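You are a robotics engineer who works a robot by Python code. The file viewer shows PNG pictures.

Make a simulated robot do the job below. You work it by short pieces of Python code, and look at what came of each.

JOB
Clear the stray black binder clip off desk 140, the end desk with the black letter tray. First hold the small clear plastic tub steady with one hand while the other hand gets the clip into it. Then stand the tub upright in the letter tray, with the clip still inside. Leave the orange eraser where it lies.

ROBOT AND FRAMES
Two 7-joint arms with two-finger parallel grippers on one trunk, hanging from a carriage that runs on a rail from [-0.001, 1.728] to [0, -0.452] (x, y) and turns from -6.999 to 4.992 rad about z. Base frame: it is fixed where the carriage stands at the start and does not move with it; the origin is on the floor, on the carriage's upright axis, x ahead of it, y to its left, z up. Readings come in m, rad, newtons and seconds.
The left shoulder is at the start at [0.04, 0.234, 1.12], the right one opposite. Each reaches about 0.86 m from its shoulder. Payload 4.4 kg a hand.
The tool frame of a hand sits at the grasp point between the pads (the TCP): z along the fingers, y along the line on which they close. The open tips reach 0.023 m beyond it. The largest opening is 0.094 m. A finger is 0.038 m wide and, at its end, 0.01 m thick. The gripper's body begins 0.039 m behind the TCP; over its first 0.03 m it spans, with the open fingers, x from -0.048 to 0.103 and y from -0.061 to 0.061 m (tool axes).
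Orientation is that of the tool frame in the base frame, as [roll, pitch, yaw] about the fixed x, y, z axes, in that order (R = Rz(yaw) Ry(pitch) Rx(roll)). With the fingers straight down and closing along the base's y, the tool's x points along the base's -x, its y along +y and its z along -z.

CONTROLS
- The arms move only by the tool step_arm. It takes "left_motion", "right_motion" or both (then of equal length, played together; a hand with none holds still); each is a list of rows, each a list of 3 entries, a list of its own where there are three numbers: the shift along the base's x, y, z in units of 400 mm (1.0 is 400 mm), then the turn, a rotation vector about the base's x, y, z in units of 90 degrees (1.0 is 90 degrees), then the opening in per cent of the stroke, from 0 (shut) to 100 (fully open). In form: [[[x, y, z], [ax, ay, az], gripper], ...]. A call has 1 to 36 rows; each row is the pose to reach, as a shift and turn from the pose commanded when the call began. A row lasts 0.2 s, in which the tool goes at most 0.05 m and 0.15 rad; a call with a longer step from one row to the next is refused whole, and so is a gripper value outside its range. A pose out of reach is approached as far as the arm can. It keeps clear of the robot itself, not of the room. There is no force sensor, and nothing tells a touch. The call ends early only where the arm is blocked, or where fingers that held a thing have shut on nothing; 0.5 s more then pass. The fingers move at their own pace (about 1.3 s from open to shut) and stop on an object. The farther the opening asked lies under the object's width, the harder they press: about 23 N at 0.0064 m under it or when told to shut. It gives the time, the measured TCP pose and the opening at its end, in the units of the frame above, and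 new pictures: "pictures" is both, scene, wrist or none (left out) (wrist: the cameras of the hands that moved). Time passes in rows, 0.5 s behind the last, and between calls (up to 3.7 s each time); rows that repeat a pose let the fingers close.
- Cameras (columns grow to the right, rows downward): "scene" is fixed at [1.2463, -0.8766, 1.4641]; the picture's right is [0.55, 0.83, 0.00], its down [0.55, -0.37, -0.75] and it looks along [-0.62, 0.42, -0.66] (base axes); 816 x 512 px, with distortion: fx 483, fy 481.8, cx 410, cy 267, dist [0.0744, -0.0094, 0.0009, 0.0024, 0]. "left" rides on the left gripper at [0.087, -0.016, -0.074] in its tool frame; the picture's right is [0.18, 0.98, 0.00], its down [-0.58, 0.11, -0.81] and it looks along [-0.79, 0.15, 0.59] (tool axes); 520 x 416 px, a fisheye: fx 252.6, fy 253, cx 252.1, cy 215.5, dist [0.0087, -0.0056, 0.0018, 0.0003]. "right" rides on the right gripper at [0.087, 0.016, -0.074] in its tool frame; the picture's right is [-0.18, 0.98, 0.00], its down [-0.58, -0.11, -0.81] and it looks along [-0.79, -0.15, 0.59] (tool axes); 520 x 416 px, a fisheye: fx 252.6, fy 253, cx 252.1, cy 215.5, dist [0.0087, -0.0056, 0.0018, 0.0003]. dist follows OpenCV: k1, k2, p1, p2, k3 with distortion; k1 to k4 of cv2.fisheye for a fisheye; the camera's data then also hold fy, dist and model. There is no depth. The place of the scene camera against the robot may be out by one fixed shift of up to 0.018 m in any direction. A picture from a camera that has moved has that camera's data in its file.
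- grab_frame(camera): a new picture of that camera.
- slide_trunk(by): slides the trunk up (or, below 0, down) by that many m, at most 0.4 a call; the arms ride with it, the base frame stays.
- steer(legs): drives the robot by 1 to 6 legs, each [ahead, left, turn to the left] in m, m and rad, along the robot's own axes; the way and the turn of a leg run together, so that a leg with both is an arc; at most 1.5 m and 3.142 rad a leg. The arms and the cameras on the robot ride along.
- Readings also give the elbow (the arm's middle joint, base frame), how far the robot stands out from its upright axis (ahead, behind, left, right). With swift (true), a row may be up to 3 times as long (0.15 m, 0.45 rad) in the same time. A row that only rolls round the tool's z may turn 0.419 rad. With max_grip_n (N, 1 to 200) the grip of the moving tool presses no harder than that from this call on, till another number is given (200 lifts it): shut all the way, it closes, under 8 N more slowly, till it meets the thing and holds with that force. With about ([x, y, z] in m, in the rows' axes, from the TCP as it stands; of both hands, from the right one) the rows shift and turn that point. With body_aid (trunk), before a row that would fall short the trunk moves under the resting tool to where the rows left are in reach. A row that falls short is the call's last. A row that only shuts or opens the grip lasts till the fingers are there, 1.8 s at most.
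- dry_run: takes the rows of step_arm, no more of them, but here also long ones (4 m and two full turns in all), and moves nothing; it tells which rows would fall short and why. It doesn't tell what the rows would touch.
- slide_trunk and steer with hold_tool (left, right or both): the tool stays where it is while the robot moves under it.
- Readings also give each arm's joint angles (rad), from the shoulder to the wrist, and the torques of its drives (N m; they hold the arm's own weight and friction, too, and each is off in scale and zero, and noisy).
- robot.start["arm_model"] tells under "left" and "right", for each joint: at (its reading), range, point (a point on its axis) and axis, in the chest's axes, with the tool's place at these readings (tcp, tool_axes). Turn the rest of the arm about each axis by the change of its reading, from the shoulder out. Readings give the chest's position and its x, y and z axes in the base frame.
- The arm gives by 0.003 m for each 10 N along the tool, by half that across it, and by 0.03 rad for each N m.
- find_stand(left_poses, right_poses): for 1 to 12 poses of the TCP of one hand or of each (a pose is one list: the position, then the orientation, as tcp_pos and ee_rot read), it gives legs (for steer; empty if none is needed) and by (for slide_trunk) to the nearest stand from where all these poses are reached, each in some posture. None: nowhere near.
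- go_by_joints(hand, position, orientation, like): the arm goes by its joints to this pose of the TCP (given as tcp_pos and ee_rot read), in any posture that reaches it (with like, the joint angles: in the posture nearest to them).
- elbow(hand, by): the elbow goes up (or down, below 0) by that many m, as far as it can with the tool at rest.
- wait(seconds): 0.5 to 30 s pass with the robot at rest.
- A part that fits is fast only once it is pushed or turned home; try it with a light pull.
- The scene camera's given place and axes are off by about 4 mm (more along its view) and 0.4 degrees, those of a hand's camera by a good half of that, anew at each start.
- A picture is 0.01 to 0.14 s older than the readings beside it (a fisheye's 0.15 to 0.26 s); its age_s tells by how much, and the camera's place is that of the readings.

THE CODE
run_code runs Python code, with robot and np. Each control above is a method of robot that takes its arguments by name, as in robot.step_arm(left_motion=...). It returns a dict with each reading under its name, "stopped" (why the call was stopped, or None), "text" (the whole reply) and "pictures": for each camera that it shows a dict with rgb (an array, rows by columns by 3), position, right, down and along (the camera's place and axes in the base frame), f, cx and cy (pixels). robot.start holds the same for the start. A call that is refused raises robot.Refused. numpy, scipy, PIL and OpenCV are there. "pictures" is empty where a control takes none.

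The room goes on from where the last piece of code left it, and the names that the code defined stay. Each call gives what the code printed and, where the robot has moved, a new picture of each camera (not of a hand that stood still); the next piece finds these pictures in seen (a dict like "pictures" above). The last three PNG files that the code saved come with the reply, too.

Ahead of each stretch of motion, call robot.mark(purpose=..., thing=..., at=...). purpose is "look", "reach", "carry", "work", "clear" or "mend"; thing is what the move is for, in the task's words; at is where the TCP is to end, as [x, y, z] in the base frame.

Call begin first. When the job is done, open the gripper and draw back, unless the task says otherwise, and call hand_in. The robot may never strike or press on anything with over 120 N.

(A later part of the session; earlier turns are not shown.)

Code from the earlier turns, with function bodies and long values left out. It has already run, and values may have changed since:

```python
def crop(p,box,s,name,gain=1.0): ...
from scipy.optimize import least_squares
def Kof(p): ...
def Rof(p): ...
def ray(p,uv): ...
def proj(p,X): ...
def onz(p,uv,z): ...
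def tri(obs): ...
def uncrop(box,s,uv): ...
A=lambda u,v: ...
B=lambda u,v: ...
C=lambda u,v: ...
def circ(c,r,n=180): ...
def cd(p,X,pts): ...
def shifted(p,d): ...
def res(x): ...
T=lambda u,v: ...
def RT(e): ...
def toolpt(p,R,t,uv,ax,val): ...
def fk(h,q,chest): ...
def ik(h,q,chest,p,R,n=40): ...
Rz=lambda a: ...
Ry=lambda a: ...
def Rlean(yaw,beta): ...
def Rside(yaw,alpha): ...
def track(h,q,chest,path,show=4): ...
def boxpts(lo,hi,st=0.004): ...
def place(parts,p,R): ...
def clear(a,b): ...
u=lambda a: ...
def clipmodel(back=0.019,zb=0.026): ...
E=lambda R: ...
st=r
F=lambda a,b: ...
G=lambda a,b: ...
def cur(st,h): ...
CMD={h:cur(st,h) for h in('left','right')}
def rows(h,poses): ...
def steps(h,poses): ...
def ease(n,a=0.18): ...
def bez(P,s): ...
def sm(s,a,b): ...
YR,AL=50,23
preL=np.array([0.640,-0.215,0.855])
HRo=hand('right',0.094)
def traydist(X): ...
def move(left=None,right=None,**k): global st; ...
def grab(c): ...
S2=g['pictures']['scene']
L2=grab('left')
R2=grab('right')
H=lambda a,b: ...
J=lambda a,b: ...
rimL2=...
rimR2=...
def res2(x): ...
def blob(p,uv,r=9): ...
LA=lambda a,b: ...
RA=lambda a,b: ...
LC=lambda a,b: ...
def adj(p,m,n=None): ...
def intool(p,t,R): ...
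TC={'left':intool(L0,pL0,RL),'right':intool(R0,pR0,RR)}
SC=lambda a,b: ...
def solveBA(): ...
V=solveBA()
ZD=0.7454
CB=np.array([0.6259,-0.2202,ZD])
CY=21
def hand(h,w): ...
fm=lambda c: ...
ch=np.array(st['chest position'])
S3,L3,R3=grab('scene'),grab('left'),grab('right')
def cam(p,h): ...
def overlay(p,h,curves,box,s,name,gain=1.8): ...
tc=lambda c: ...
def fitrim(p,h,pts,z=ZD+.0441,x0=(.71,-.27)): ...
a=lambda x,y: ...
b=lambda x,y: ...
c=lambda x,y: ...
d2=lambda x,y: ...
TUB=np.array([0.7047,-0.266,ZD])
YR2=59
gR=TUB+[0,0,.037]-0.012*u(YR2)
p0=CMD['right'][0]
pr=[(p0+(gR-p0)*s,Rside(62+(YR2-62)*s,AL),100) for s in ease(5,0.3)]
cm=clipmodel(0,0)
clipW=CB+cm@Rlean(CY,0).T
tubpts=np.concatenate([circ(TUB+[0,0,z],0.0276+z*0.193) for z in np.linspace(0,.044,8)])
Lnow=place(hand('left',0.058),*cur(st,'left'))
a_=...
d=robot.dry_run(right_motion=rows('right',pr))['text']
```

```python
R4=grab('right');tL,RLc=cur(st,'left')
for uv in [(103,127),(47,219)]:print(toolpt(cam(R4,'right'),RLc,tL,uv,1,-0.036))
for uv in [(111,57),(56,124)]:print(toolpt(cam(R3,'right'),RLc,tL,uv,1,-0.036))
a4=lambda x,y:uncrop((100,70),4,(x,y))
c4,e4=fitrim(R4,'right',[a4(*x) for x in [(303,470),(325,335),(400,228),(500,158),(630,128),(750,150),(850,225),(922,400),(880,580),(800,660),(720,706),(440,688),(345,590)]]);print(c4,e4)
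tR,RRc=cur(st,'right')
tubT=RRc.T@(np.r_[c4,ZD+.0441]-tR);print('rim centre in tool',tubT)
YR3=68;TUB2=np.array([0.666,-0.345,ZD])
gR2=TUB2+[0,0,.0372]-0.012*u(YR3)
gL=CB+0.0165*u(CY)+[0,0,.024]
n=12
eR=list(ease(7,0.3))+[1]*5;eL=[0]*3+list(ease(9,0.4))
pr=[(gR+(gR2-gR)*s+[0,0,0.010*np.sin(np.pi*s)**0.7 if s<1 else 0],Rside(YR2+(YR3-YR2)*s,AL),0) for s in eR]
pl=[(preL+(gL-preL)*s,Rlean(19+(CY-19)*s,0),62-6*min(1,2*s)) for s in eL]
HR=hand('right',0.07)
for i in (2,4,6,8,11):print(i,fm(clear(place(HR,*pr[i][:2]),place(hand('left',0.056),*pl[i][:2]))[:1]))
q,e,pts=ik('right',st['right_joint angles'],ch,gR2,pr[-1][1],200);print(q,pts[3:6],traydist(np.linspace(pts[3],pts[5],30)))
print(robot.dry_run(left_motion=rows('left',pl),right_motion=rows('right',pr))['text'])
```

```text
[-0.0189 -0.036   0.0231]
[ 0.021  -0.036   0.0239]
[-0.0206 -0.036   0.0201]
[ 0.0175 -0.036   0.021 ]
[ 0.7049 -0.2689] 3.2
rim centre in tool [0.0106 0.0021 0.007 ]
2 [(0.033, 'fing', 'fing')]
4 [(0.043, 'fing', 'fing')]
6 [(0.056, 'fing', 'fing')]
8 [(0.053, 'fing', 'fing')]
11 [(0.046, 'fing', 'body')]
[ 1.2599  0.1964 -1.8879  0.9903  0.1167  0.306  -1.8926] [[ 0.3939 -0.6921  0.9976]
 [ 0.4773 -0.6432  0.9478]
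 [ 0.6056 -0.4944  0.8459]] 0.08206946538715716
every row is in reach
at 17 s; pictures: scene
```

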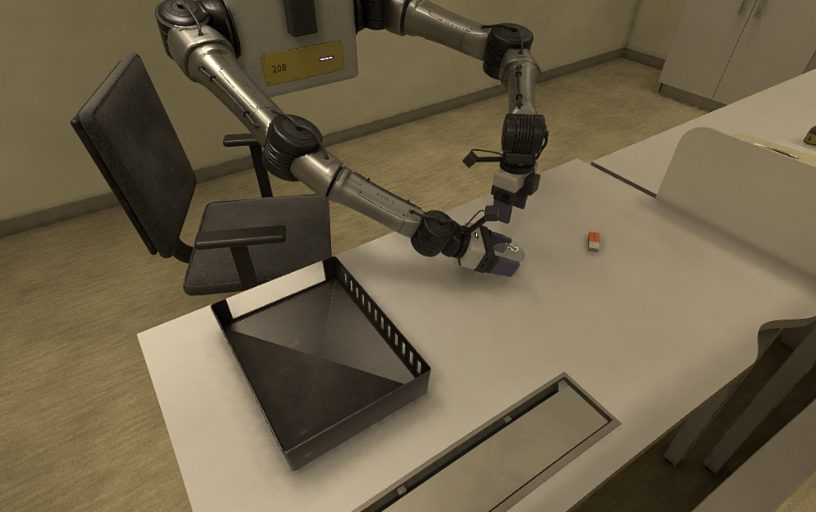

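```python
robot.mark(purpose="carry",thing="small clear plastic tub",at=[float(x) for x in gR2])
move(None,pr[:7])
if not st['stopped'] and st['right_gripper_width']>0.06:
    gL=CB+0.0165*u(CY)+[0,0,.0245]
    pl=[(preL+(gL-preL)*s,Rlean(19+(CY-19)*s,0),62-8*min(1,2*s)) for s in ease(7,0.4)]
    robot.mark(purpose="reach",thing="black binder clip",at=[float(x) for x in gL])
    move(pl,None)
    L5=grab('left');R5=grab('right')
    overlay(L5,'left',[np.array([V[k] for k in('bb-','bb+','bt-','bt+')])],(140,100,380,260),5,'a.png',2.3)
    overlay(R5,'right',tc(TUB2),(60,0,400,270),4,'b.png')
```

```text
t: 18.8
left_tcp_pos: [0.64, -0.2133, 0.8557]
left_ee_rot: [-3.138, -0.001, -2.809]
left_gripper_width: 0.058
left_joint angles: [1.396, 0.506, -1.56, 1.223, 1.454, -1.447, 1.051]
left_joint torques: [25.65, 0.64, 10.58, -0.46, -0.09, 0.3, 0.37]
left_elbow: [0.3763, -0.0264, 1.06]
right_tcp_pos: [0.6614, -0.3579, 0.7844]
right_ee_rot: [3.135, -1.172, 1.196]
right_gripper_width: 0.0686
right_joint angles: [1.272, 0.202, -1.904, 1.002, 0.169, 0.304, -1.932]
right_joint torques: [25.53, -1.57, 7.18, -0.08, 0.16, 0.37, 0.04]
right_elbow: [0.3957, -0.6938, 0.9995]
right joints allow a turn about the tool's z of: [5.585, -1.745]
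trunk travel left (down, up): [-0.257, 0.513]
robot x, y, heading: [-0.002, -0.4141, 0.004]
stands out: [0.712, 0.094, 0.46, 0.363]
chest position: [0.0017, -0.4139, 1.1205]
chest axes: [[1.0, 0.0036, 0.0], [-0.0036, 1.0, 0.0], [0.0, 0.0, 1.0]]
right err [-0.0001 -0.0018  0.0018] [ 0.0015 -0.0034  0.0031]
t: 20.7
left_tcp_pos: [0.6426, -0.2134, 0.7722]
left_ee_rot: [3.141, -0.003, -2.773]
left_gripper_width: 0.051
left_joint angles: [1.285, 0.449, -1.599, 1.091, 1.408, -1.319, 1.031]
left_joint torques: [25.64, 2.15, 10.51, 0.35, -0.31, 0.29, 0.35]
left_elbow: [0.3766, -0.0451, 1.0214]
right_tcp_pos: [0.6612, -0.3576, 0.7843]
right_ee_rot: [3.135, -1.172, 1.196]
right_gripper_width: 0.0686
right_joint angles: [1.272, 0.202, -1.904, 1.004, 0.169, 0.304, -1.932]
right_joint torques: [25.01, -0.85, 7.69, 0.09, 0.3, 0.31, -0.03]
right_elbow: [0.3957, -0.6938, 0.9995]
left joints allow a turn about the tool's z of: [4.014, -1.92]
trunk travel left (down, up): [-0.257, 0.513]
robot x, y, heading: [-0.002, -0.4141, 0.004]
stands out: [0.712, 0.094, 0.44, 0.363]
chest position: [0.0016, -0.4152, 1.1204]
chest axes: [[1.0, 0.0035, 0.0001], [-0.0035, 1.0, 0.0], [-0.0001, 0.0, 1.0]]
left err [0.0013 0.0009 0.0023] [-0.0005  0.003   0.0021]
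at 21 s; pictures: scene, right, left, a.png, b.png
```

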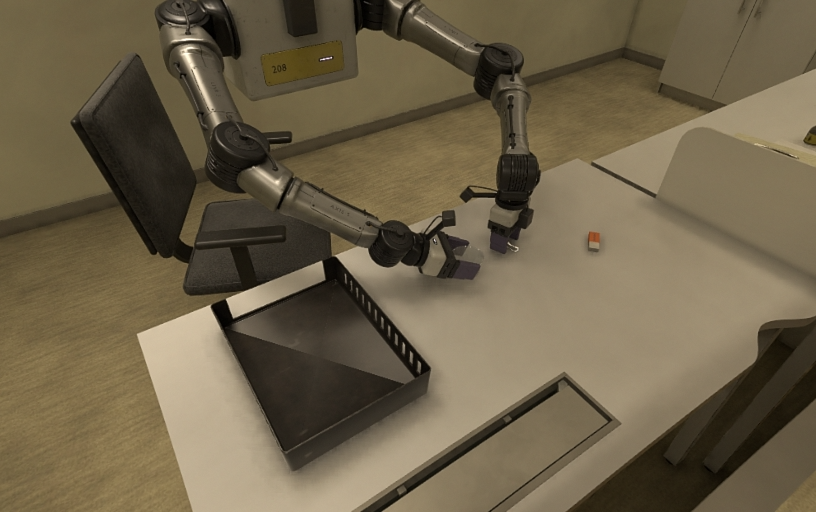

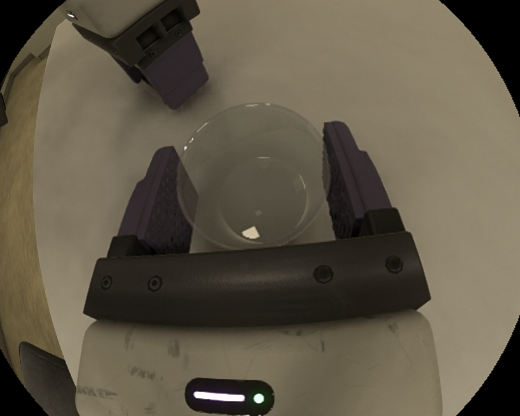

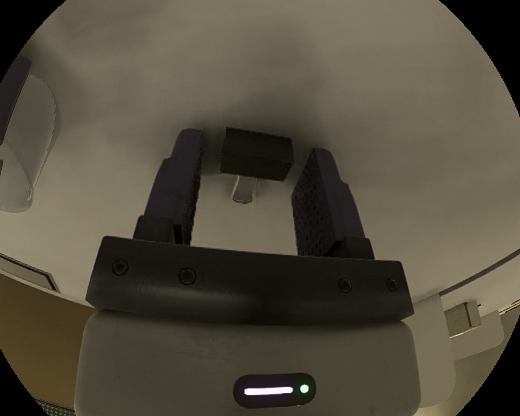

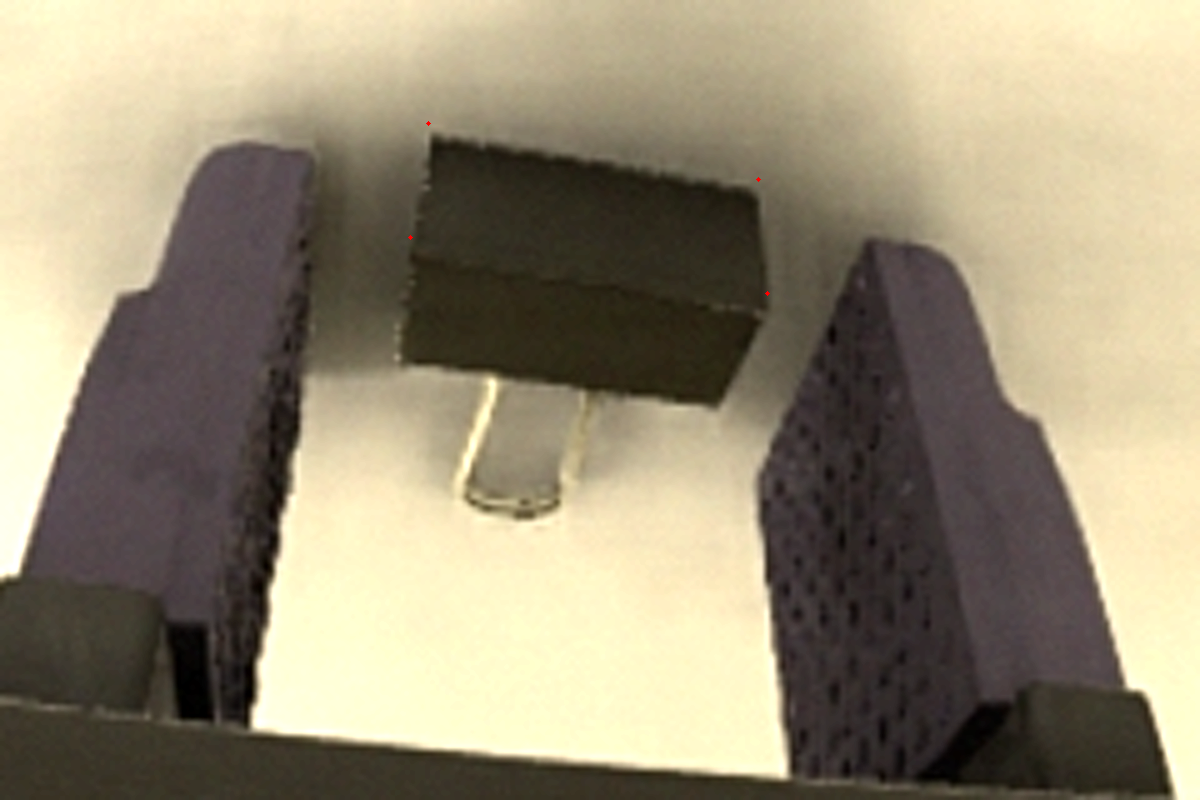

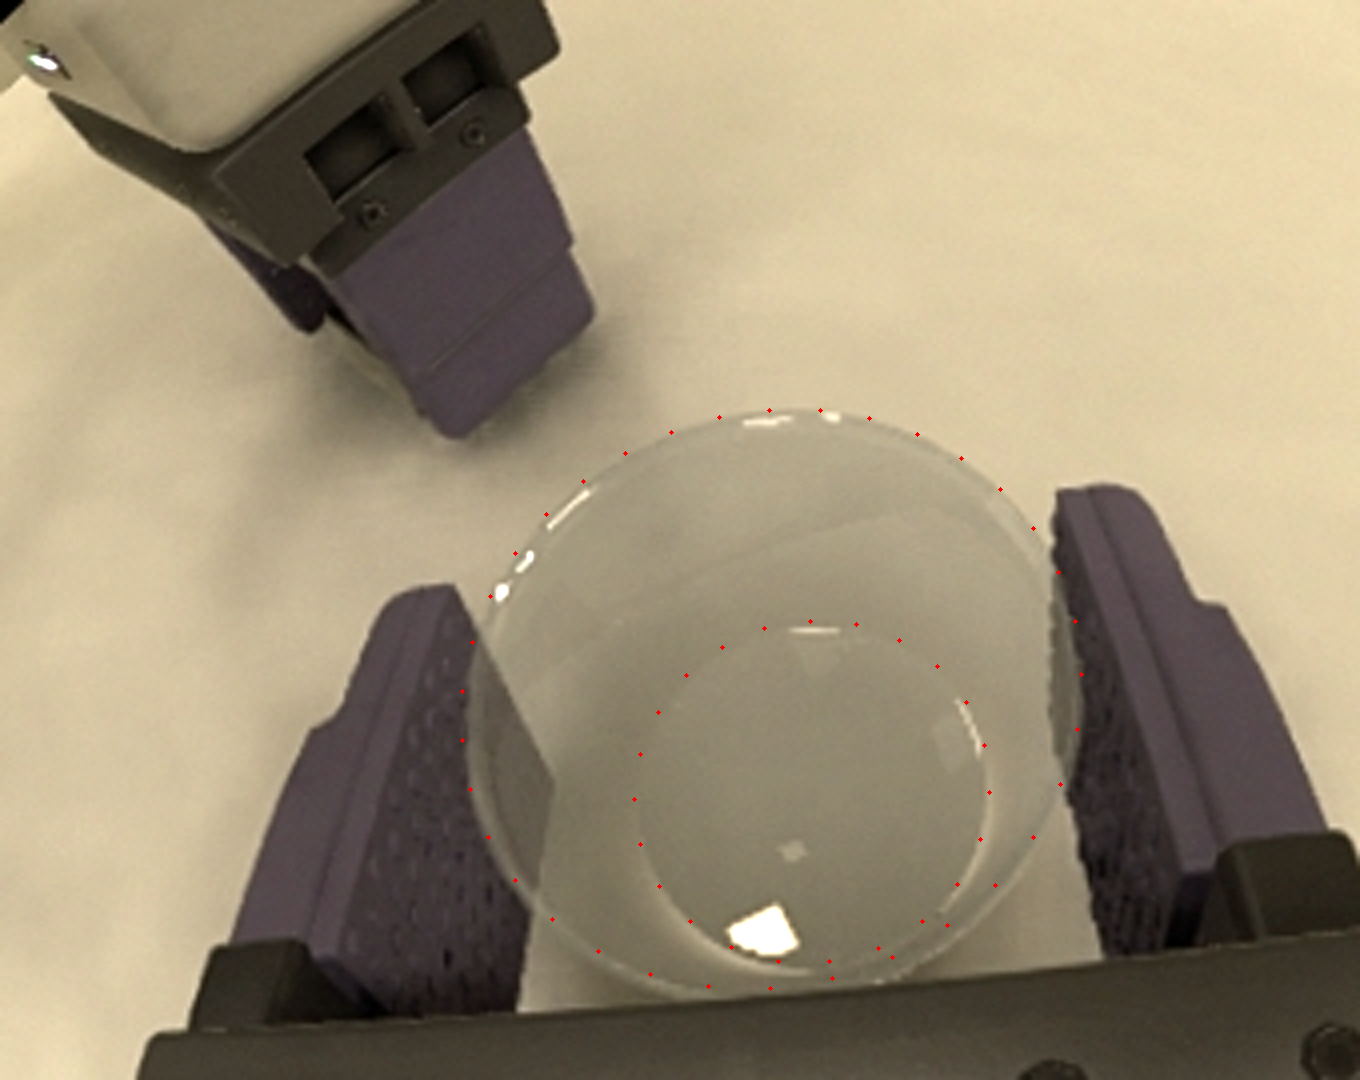

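```python
tL,RLc=cur(st,'left')
a5=lambda x,y:uncrop((140,100),5,(x,y))
def edge_in_tool(p,uv1,uv2,w=0.032):
    c=adj(TC['left'],V['left']);d1,d2_=ray(c,uv1),ray(c,uv2);o=c['position']
    r=least_squares(lambda x:(o+d2_*x[1])-(o+d1*x[0])-[0,w,0],[.1,.1]);return o+(d1*r.x[0]+d2_*r.x[1])/2
bb=edge_in_tool(L5,a5(431,134),a5(757,190));bt=edge_in_tool(L5,a5(411,252),a5(768,309));print(bb,bt)
dz=float(np.clip(bb[2]-0.0245,0,0.002));print(dz)
gL=CMD['left'][0]-[0,0,dz]
robot.mark(purpose="reach",thing="black binder clip",at=[float(x) for x in gL])
ps=[(gL,CMD['left'][1],0)]
if dz>0.0007: ps=[(gL,CMD['left'][1],46)]+ps
else: gL=CMD['left'][0];ps=[(gL,CMD['left'][1],0)]
move(ps,None,max_grip_n=12)
crop(grab('left'),(140,100,380,260),5,'a.png',2.3)
```

```text
[0.0165 0.0002 0.0251] [ 0.0149 -0.0001  0.0091]
0.0006057131009423802
t: 22.3
left_tcp_pos: [0.6425, -0.2134, 0.772]
left_ee_rot: [3.141, -0.003, -2.773]
left_gripper_width: 0.0314
left_joint angles: [1.285, 0.449, -1.599, 1.091, 1.408, -1.319, 1.031]
left_joint torques: [25.5, 1.48, 9.54, -0.17, -0.16, 0.23, 0.39]
left_elbow: [0.3766, -0.0451, 1.0214]
right_tcp_pos: [0.661, -0.3576, 0.7842]
right_ee_rot: [3.135, -1.172, 1.194]
right_gripper_width: 0.0686
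right_joint angles: [1.271, 0.202, -1.904, 1.004, 0.169, 0.304, -1.932]
right_joint torques: [25.18, -0.95, 7.33, -0.15, 0.23, 0.26, -0.03]
right_elbow: [0.3957, -0.6938, 0.9995]
left joints allow a turn about the tool's z of: [4.014, -1.92]
trunk travel left (down, up): [-0.257, 0.513]
robot x, y, heading: [-0.002, -0.4141, 0.004]
stands out: [0.712, 0.094, 0.44, 0.363]
chest position: [0.0015, -0.4152, 1.1204]
chest axes: [[1.0, 0.0035, 0.0], [-0.0035, 1.0, 0.0], [0.0, 0.0, 1.0]]
left err [0.0012 0.0009 0.0021] [-0.0005  0.003   0.0021]
at 22 s; pictures: scene, left, a.png
```

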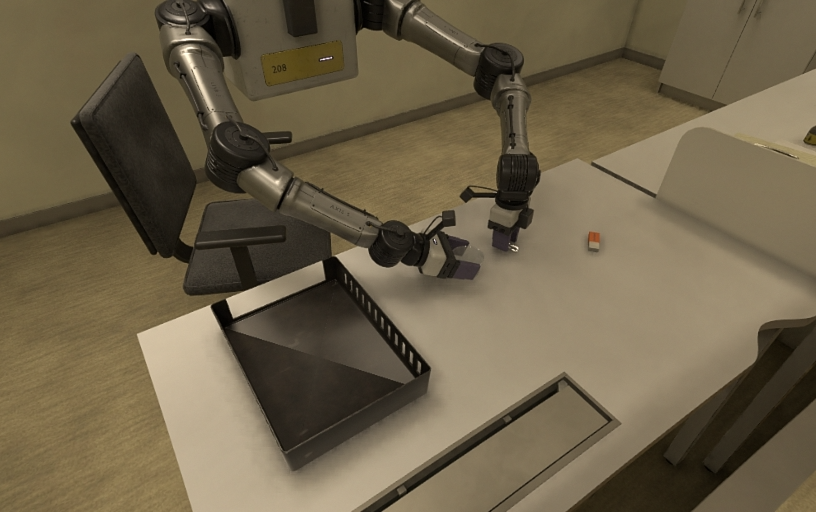

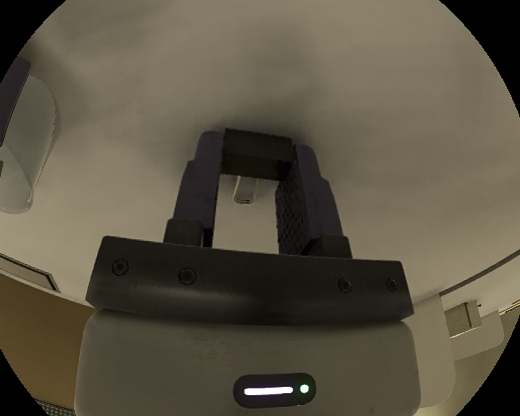

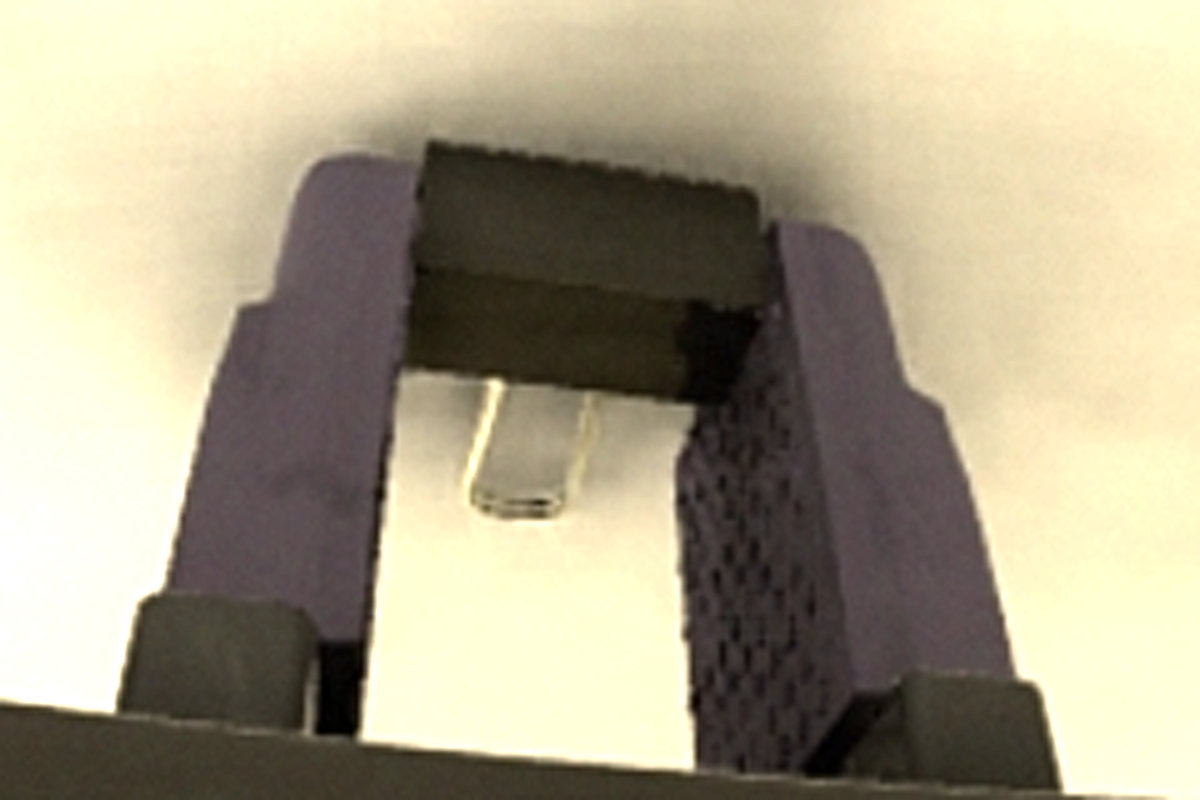

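```python
def clipmodel2():
    body=boxpts((0,-.016,0),(.02,.016,.016),.002); body=body[body[:,2]<=.016-body[:,0]*.2]
    hd=boxpts((.02,-.007,0.0),(.052,.007,.006),.002)
    X=np.r_[body,hd]; return np.c_[.0165-X[:,0],X[:,1],.025-X[:,2]]
HL=hand('left',0.038);HL['clip']=clipmodel2()
TUB3=np.array([0.6657,-0.3465,ZD])
YL,BE=-110,32
Rd=Rlean(YL,BE);drop=TUB3+[0,0,.047]-0.016*u(YL)-Rd@[.0165,0,.025]
pre=drop+[0,0,0.018]-0.014*u(YL)
p0=CMD['left'][0]
pl=[(bez([p0,p0+[0,0,0.11],pre-0.07*u(YL)+[0,0,0.04],pre],s),Rlean(CY+(YL-CY)*w,BE*sm(s,0.15,1)),0) for s,w in zip(ease(22,0.2),[0]+list(ease(20,0.2))+[1])]
print(drop,steps('left',pl))
a_=place(HR,*cur(st,'right'));a_['rim']=circ(TUB3+[0,0,.045],.0355)
cl=[]
for i in range(3,22,3):
    b_=place(HL,*pl[i][:2]);c_=clear(a_,b_);cl.append(c_[0][0]);print(i,fm(c_[:1]),round(min(v[:,2].min() for v in b_.values())-ZD,3))
print('drop',fm(clear(a_,place(HL,drop,Rd))))
d=robot.dry_run(left_motion=rows('left',pl+[(drop,Rd,0)]))['text'];print(d)
if 'every row' in d and min(cl)>0.012 and steps('left',pl)[1]<0.15:
    robot.mark(purpose="carry",thing="black binder clip",at=[float(x) for x in drop])
    move(pl,None)
    L6=grab('left');R6=grab('right');S6=grab('scene')
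    overlay(L6,'left',tc(TUB3),(120,20,420,270),4,'a.png',2.2)
    crop(R6,(100,0,400,270),4,'b.png',2.2)
    crop(S6,(410,170,540,295),8,'c.png',1.6)
```

```text
[ 0.6709 -0.3322  0.8223] (np.float64(0.013335354201595104), 0.14348103134471818)
3 [(inf, 'body', 'body')] 0.037
6 [(inf, 'body', 'body')] 0.068
9 [(inf, 'body', 'body')] 0.085
12 [(inf, 'body', 'body')] 0.09
15 [(0.052, 'rim', 'clip')] 0.086
18 [(0.03, 'rim', 'clip')] 0.074
21 [(0.02, 'rim', 'clip')] 0.065
drop [(0.002, 'rim', 'fing'), (0.006, 'fing', 'fing'), (0.01, 'body', 'clip')]
every row is in reach
t: 27.2
left_tcp_pos: [0.6767, -0.3197, 0.8415]
left_ee_rot: [-3.139, 0.559, 1.227]
left_gripper_width: 0.0314
left_joint angles: [1.285, 0.202, -1.312, 0.649, 1.806, -1.443, -1.559]
left_joint torques: [28.08, 0.4, 7.67, 0.81, 0.27, 0.24, 0.44]
left_elbow: [0.3978, -0.1332, 1.0231]
right_tcp_pos: [0.659, -0.3567, 0.7842]
right_ee_rot: [3.135, -1.172, 1.194]
right_gripper_width: 0.0686
right_joint angles: [1.272, 0.202, -1.904, 1.004, 0.169, 0.304, -1.93]
right_joint torques: [25.02, -1.0, 7.52, 0.19, 0.24, 0.25, -0.02]
right_elbow: [0.3957, -0.6938, 0.9995]
left joints allow a turn about the tool's z of: [1.396, -4.538]
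trunk travel left (down, up): [-0.257, 0.513]
robot x, y, heading: [-0.002, -0.414, 0.004]
stands out: [0.761, 0.094, 0.356, 0.363]
chest position: [0.0014, -0.415, 1.1201]
chest axes: [[1.0, 0.0035, -0.0001], [-0.0035, 1.0, 0.0001], [0.0001, -0.0001, 1.0]]
left err [ 0.001  -0.0007  0.0012] [0.0003 0.0022 0.0039]
at 27 s; pictures: scene, left, a.png, b.png, c.png
```

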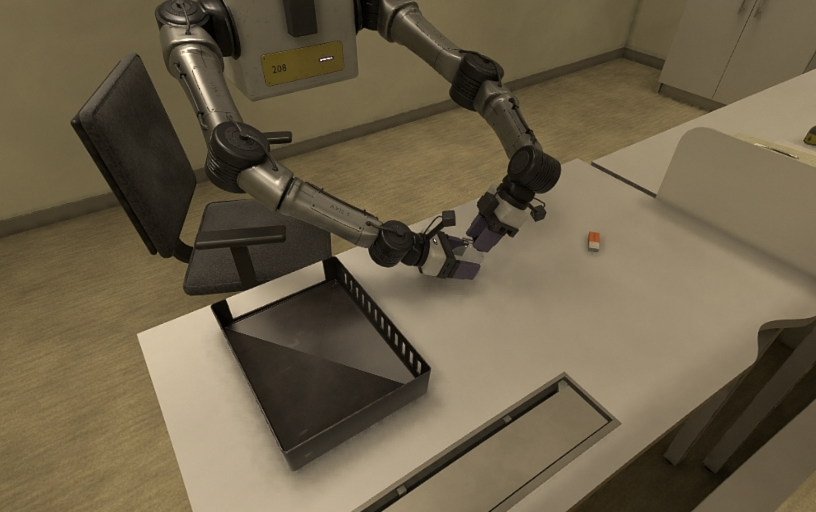

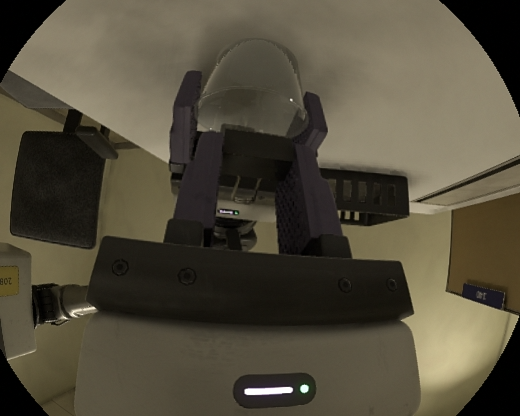

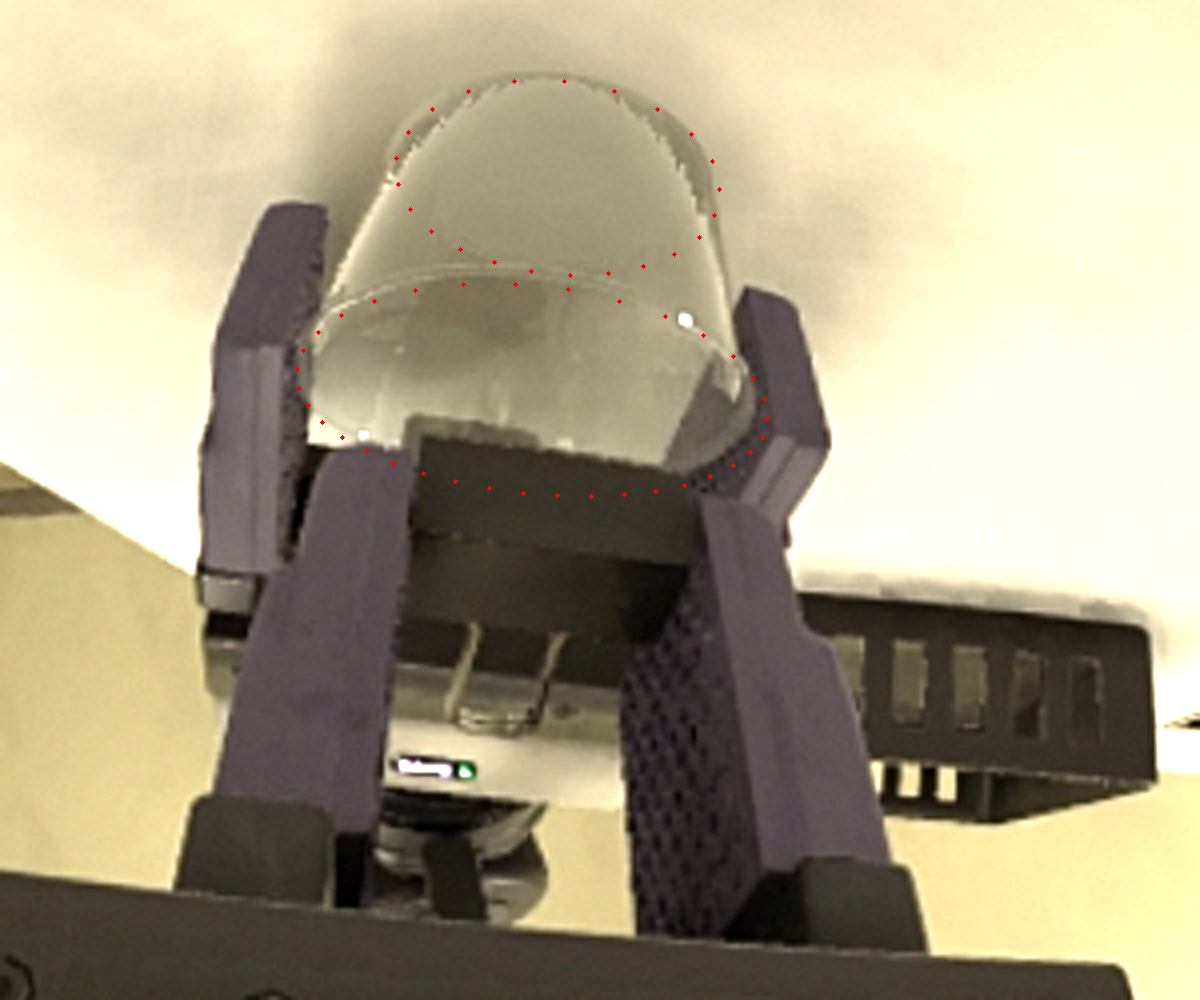

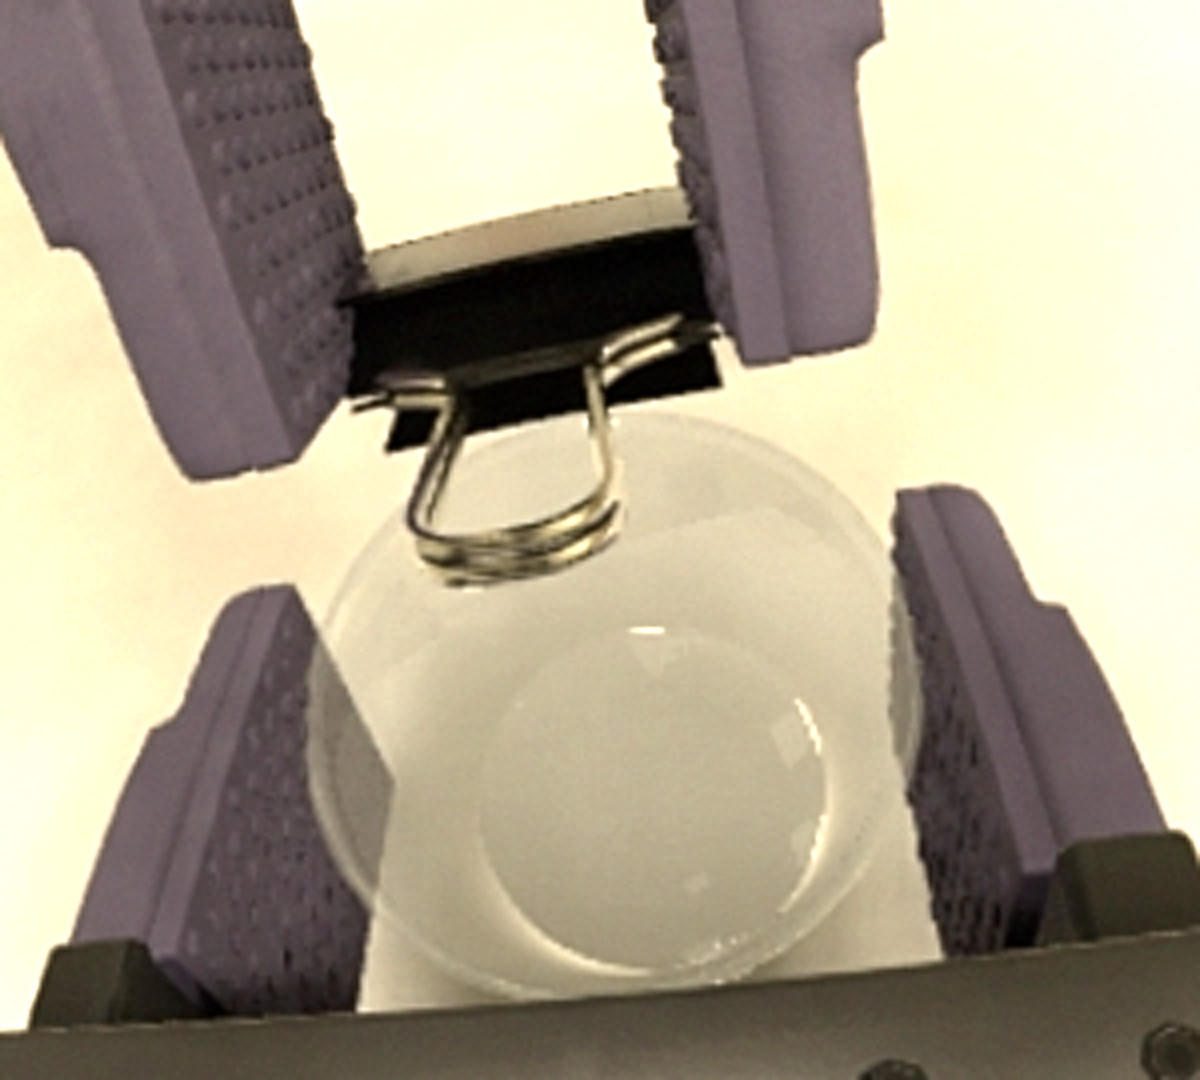

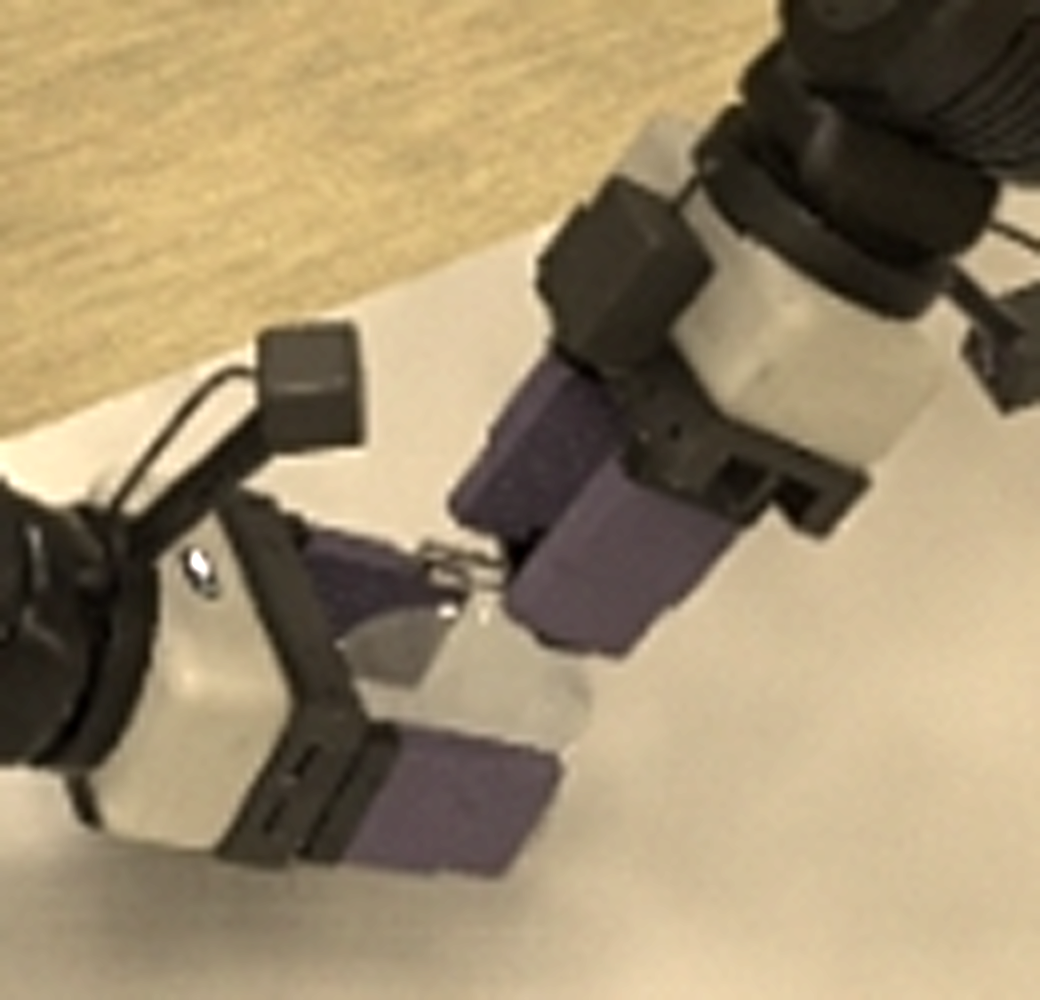

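```python
l6=lambda x,y:uncrop((120,20),4,(x,y));r6=lambda x,y:uncrop((100,0),4,(x,y))
def fit3(p,h,rim,bot=[],r1=.0357):
    c=cam(p,h)
    r=least_squares(lambda x:cd(c,circ(x,r1),np.array(rim))+(cd(c,circ(x-[0,0,.044],.0276),np.array(bot)) if bot else []),TUB3+[0,0,.044],x_scale=.01)
    return r.x,round(float(np.abs(r.fun).max()),1)
tl,e=fit3(L6,'left',[l6(*x) for x in [(300,370),(330,305),(400,272),(510,261),(620,281),(710,328),(752,400),(735,445),(690,472),(350,432)]],[l6(*x) for x in [(400,125),(460,85),(540,70),(630,88),(690,135)]])
tL,RLc=cur(st,'left');cb=tL+RLc@[.0165,0,.025]
rel=lambda v:np.array([v@u(YL),v@u(YL+90),v[2]])
print(tl,e,'clip back edge rel rim centre (fwd,left,up)',rel(cb-tl))
tr,e=fit3(R6,'right',[r6(*x) for x in [(305,740),(330,600),(420,487),(520,430),(640,408),(760,432),(860,515),(922,690),(890,840),(800,945),(720,985),(450,968),(350,875)]])
c=cam(R6,'right');d1,d2_=ray(c,r6(385,451)),ray(c,r6(724,384));o=c['position']
rr=least_squares(lambda x:(d2_*x[1]-d1*x[0])-RLc[:,1]*.032,[.1,.1]);cb2=o+(d1*rr.x[0]+d2_*rr.x[1])/2
print(tr,e,rel(cb2-tr),rr.fun)
print('tip',rel(tri([(cam(R6,'right'),r6(525,562)),(cam(L6,'left'),l6(497,728))])[0]-(tr+tl)/2))
```

```text
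[ 0.6644 -0.3468  0.7864] 1.8 clip back edge rel rim centre (fwd,left,up) [-0.0304  0.0022  0.0251]
[ 0.6658 -0.3471  0.7918] 2.4 [-0.0143  0.0015  0.0271] [-0. -0. -0.]
tip [0.0128 0.0025 0.0483]
at 27 s; pictures: none, as the robot has not moved
```

```python
p0=CMD['left'][0]
drop=p0+0.0145*u(YL)-0.002*u(YL+90)-[0,0,0.019]
pl=[(bez([p0,(p0+drop)/2+[0,0,0.004],drop],s),Rd,0) for s in ease(4,0.4)]
robot.mark(purpose="carry",thing="black binder clip",at=[float(x) for x in drop])
move(pl,None)
L7=grab('left');R7=grab('right')
tL,RLc=cur(st,'left');print(rel(tL+RLc@[.0165,0,.025]-(tl+tr)/2))
crop(L7,(120,20,420,270),4,'a.png',2.2)
crop(R7,(100,0,400,270),4,'b.png',2.2)
```

```text
t: 28.3
left_tcp_pos: [0.6691, -0.3316, 0.8217]
left_ee_rot: [-3.139, 0.557, 1.225]
left_gripper_width: 0.0314
left_joint angles: [1.253, 0.19, -1.311, 0.661, 1.789, -1.41, -1.55]
left_joint torques: [28.88, 0.28, 8.14, 1.15, 0.35, 0.28, 0.45]
left_elbow: [0.3964, -0.1364, 1.008]
right_tcp_pos: [0.6591, -0.3571, 0.7842]
right_ee_rot: [3.135, -1.172, 1.194]
right_gripper_width: 0.0686
right_joint angles: [1.272, 0.202, -1.904, 1.004, 0.169, 0.304, -1.93]
right_joint torques: [24.91, -0.82, 7.91, 0.0, 0.27, 0.3, -0.01]
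right_elbow: [0.3957, -0.6938, 0.9995]
left joints allow a turn about the tool's z of: [1.396, -4.538]
trunk travel left (down, up): [-0.257, 0.513]
robot x, y, heading: [-0.002, -0.4141, 0.004]
stands out: [0.754, 0.094, 0.352, 0.363]
chest position: [0.0014, -0.4153, 1.1201]
chest axes: [[1.0, 0.0035, 0.0], [-0.0035, 1.0, -0.0001], [0.0, 0.0001, 1.0]]
left err [0.0002 0.0004 0.0004] [0.0022 0.0016 0.0019]
[-0.0166 -0.0015  0.0027]
at 28 s; pictures: scene, left, a.png, b.png
```

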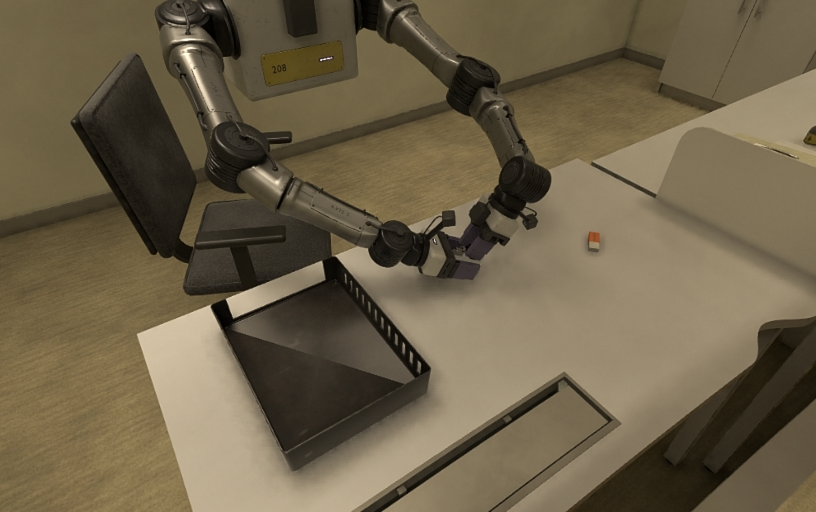

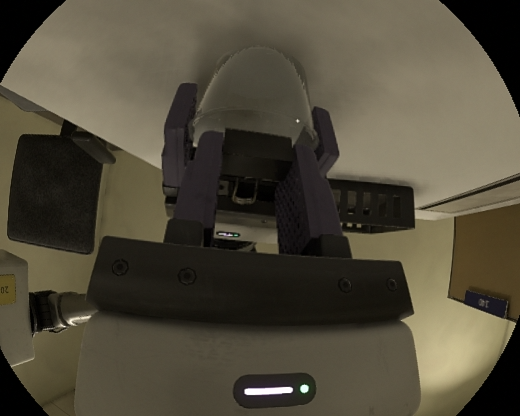

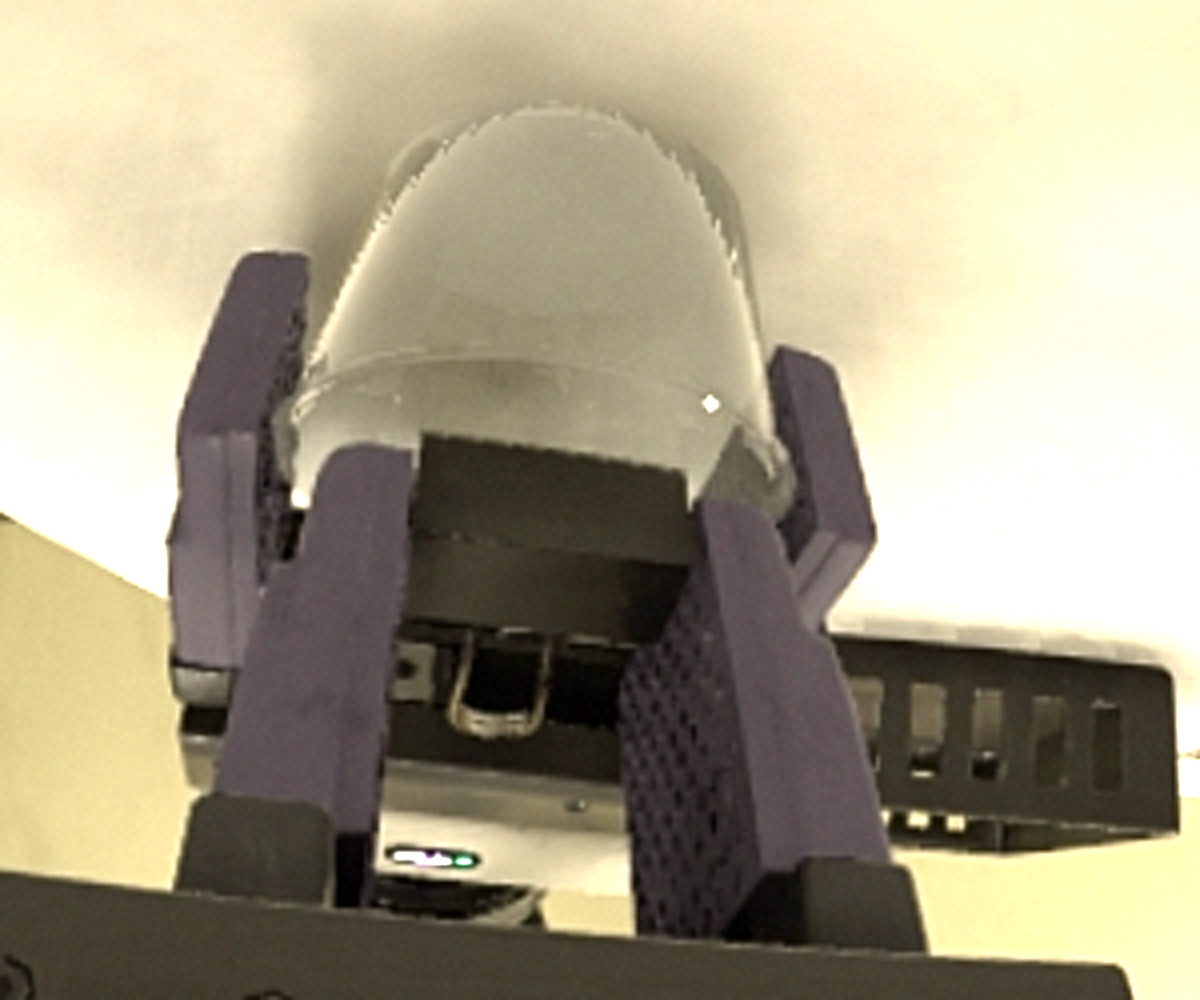

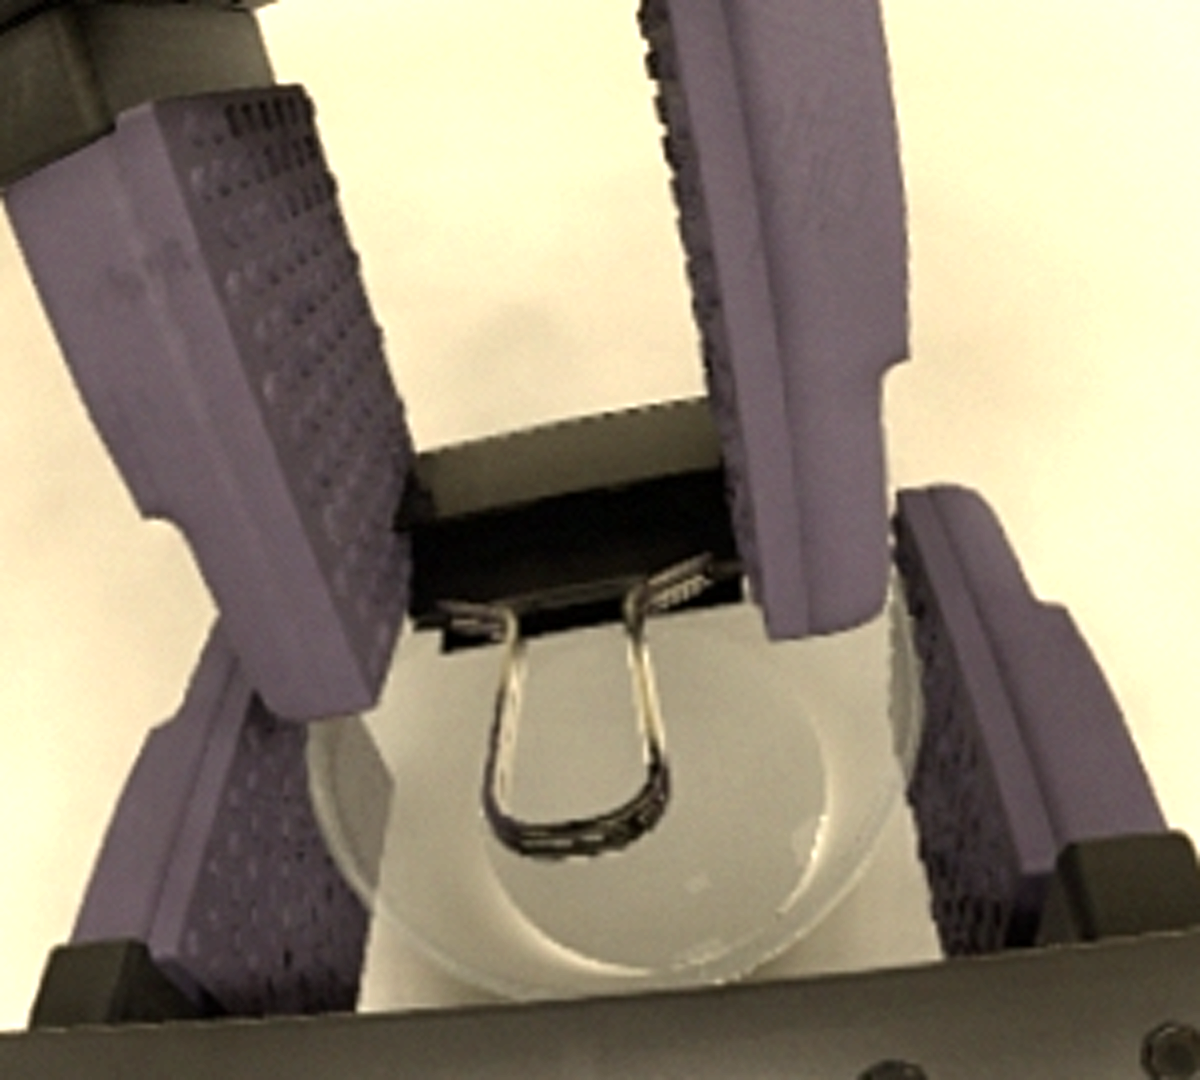

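```python
robot.mark(purpose="clear",thing="black binder clip",at=[float(x) for x in drop])
move([(drop,Rd,42)],None)
crop(grab('left'),(120,20,420,270),4,'a.png',2.2)
crop(grab('right'),(100,0,400,270),4,'b.png',2.2)
```

```text
t: 29.1
left_tcp_pos: [0.6695, -0.3313, 0.8221]
left_ee_rot: [-3.137, 0.557, 1.219]
left_gripper_width: 0.0397
left_joint angles: [1.255, 0.185, -1.311, 0.651, 1.789, -1.415, -1.562]
left_joint torques: [27.73, 0.01, 8.37, 1.43, 0.41, 0.2, 0.4]
left_elbow: [0.3961, -0.1388, 1.0111]
right_tcp_pos: [0.6591, -0.3569, 0.7842]
right_ee_rot: [3.135, -1.172, 1.194]
right_gripper_width: 0.0686
right_joint angles: [1.272, 0.202, -1.904, 1.004, 0.169, 0.304, -1.93]
right_joint torques: [25.19, -1.02, 7.51, -0.02, 0.3, 0.27, 0.02]
right_elbow: [0.3957, -0.6938, 0.9995]
left joints allow a turn about the tool's z of: [1.396, -4.538]
trunk travel left (down, up): [-0.257, 0.513]
robot x, y, heading: [-0.002, -0.4141, 0.004]
stands out: [0.755, 0.094, 0.35, 0.363]
chest position: [0.0015, -0.4151, 1.1201]
chest axes: [[1.0, 0.0035, 0.0], [-0.0035, 1.0, 0.0], [0.0, 0.0, 1.0]]
left err [0.0006 0.0007 0.0008] [ 0.0028  0.0031 -0.0052]
at 29 s; pictures: scene, left, a.png, b.png
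```

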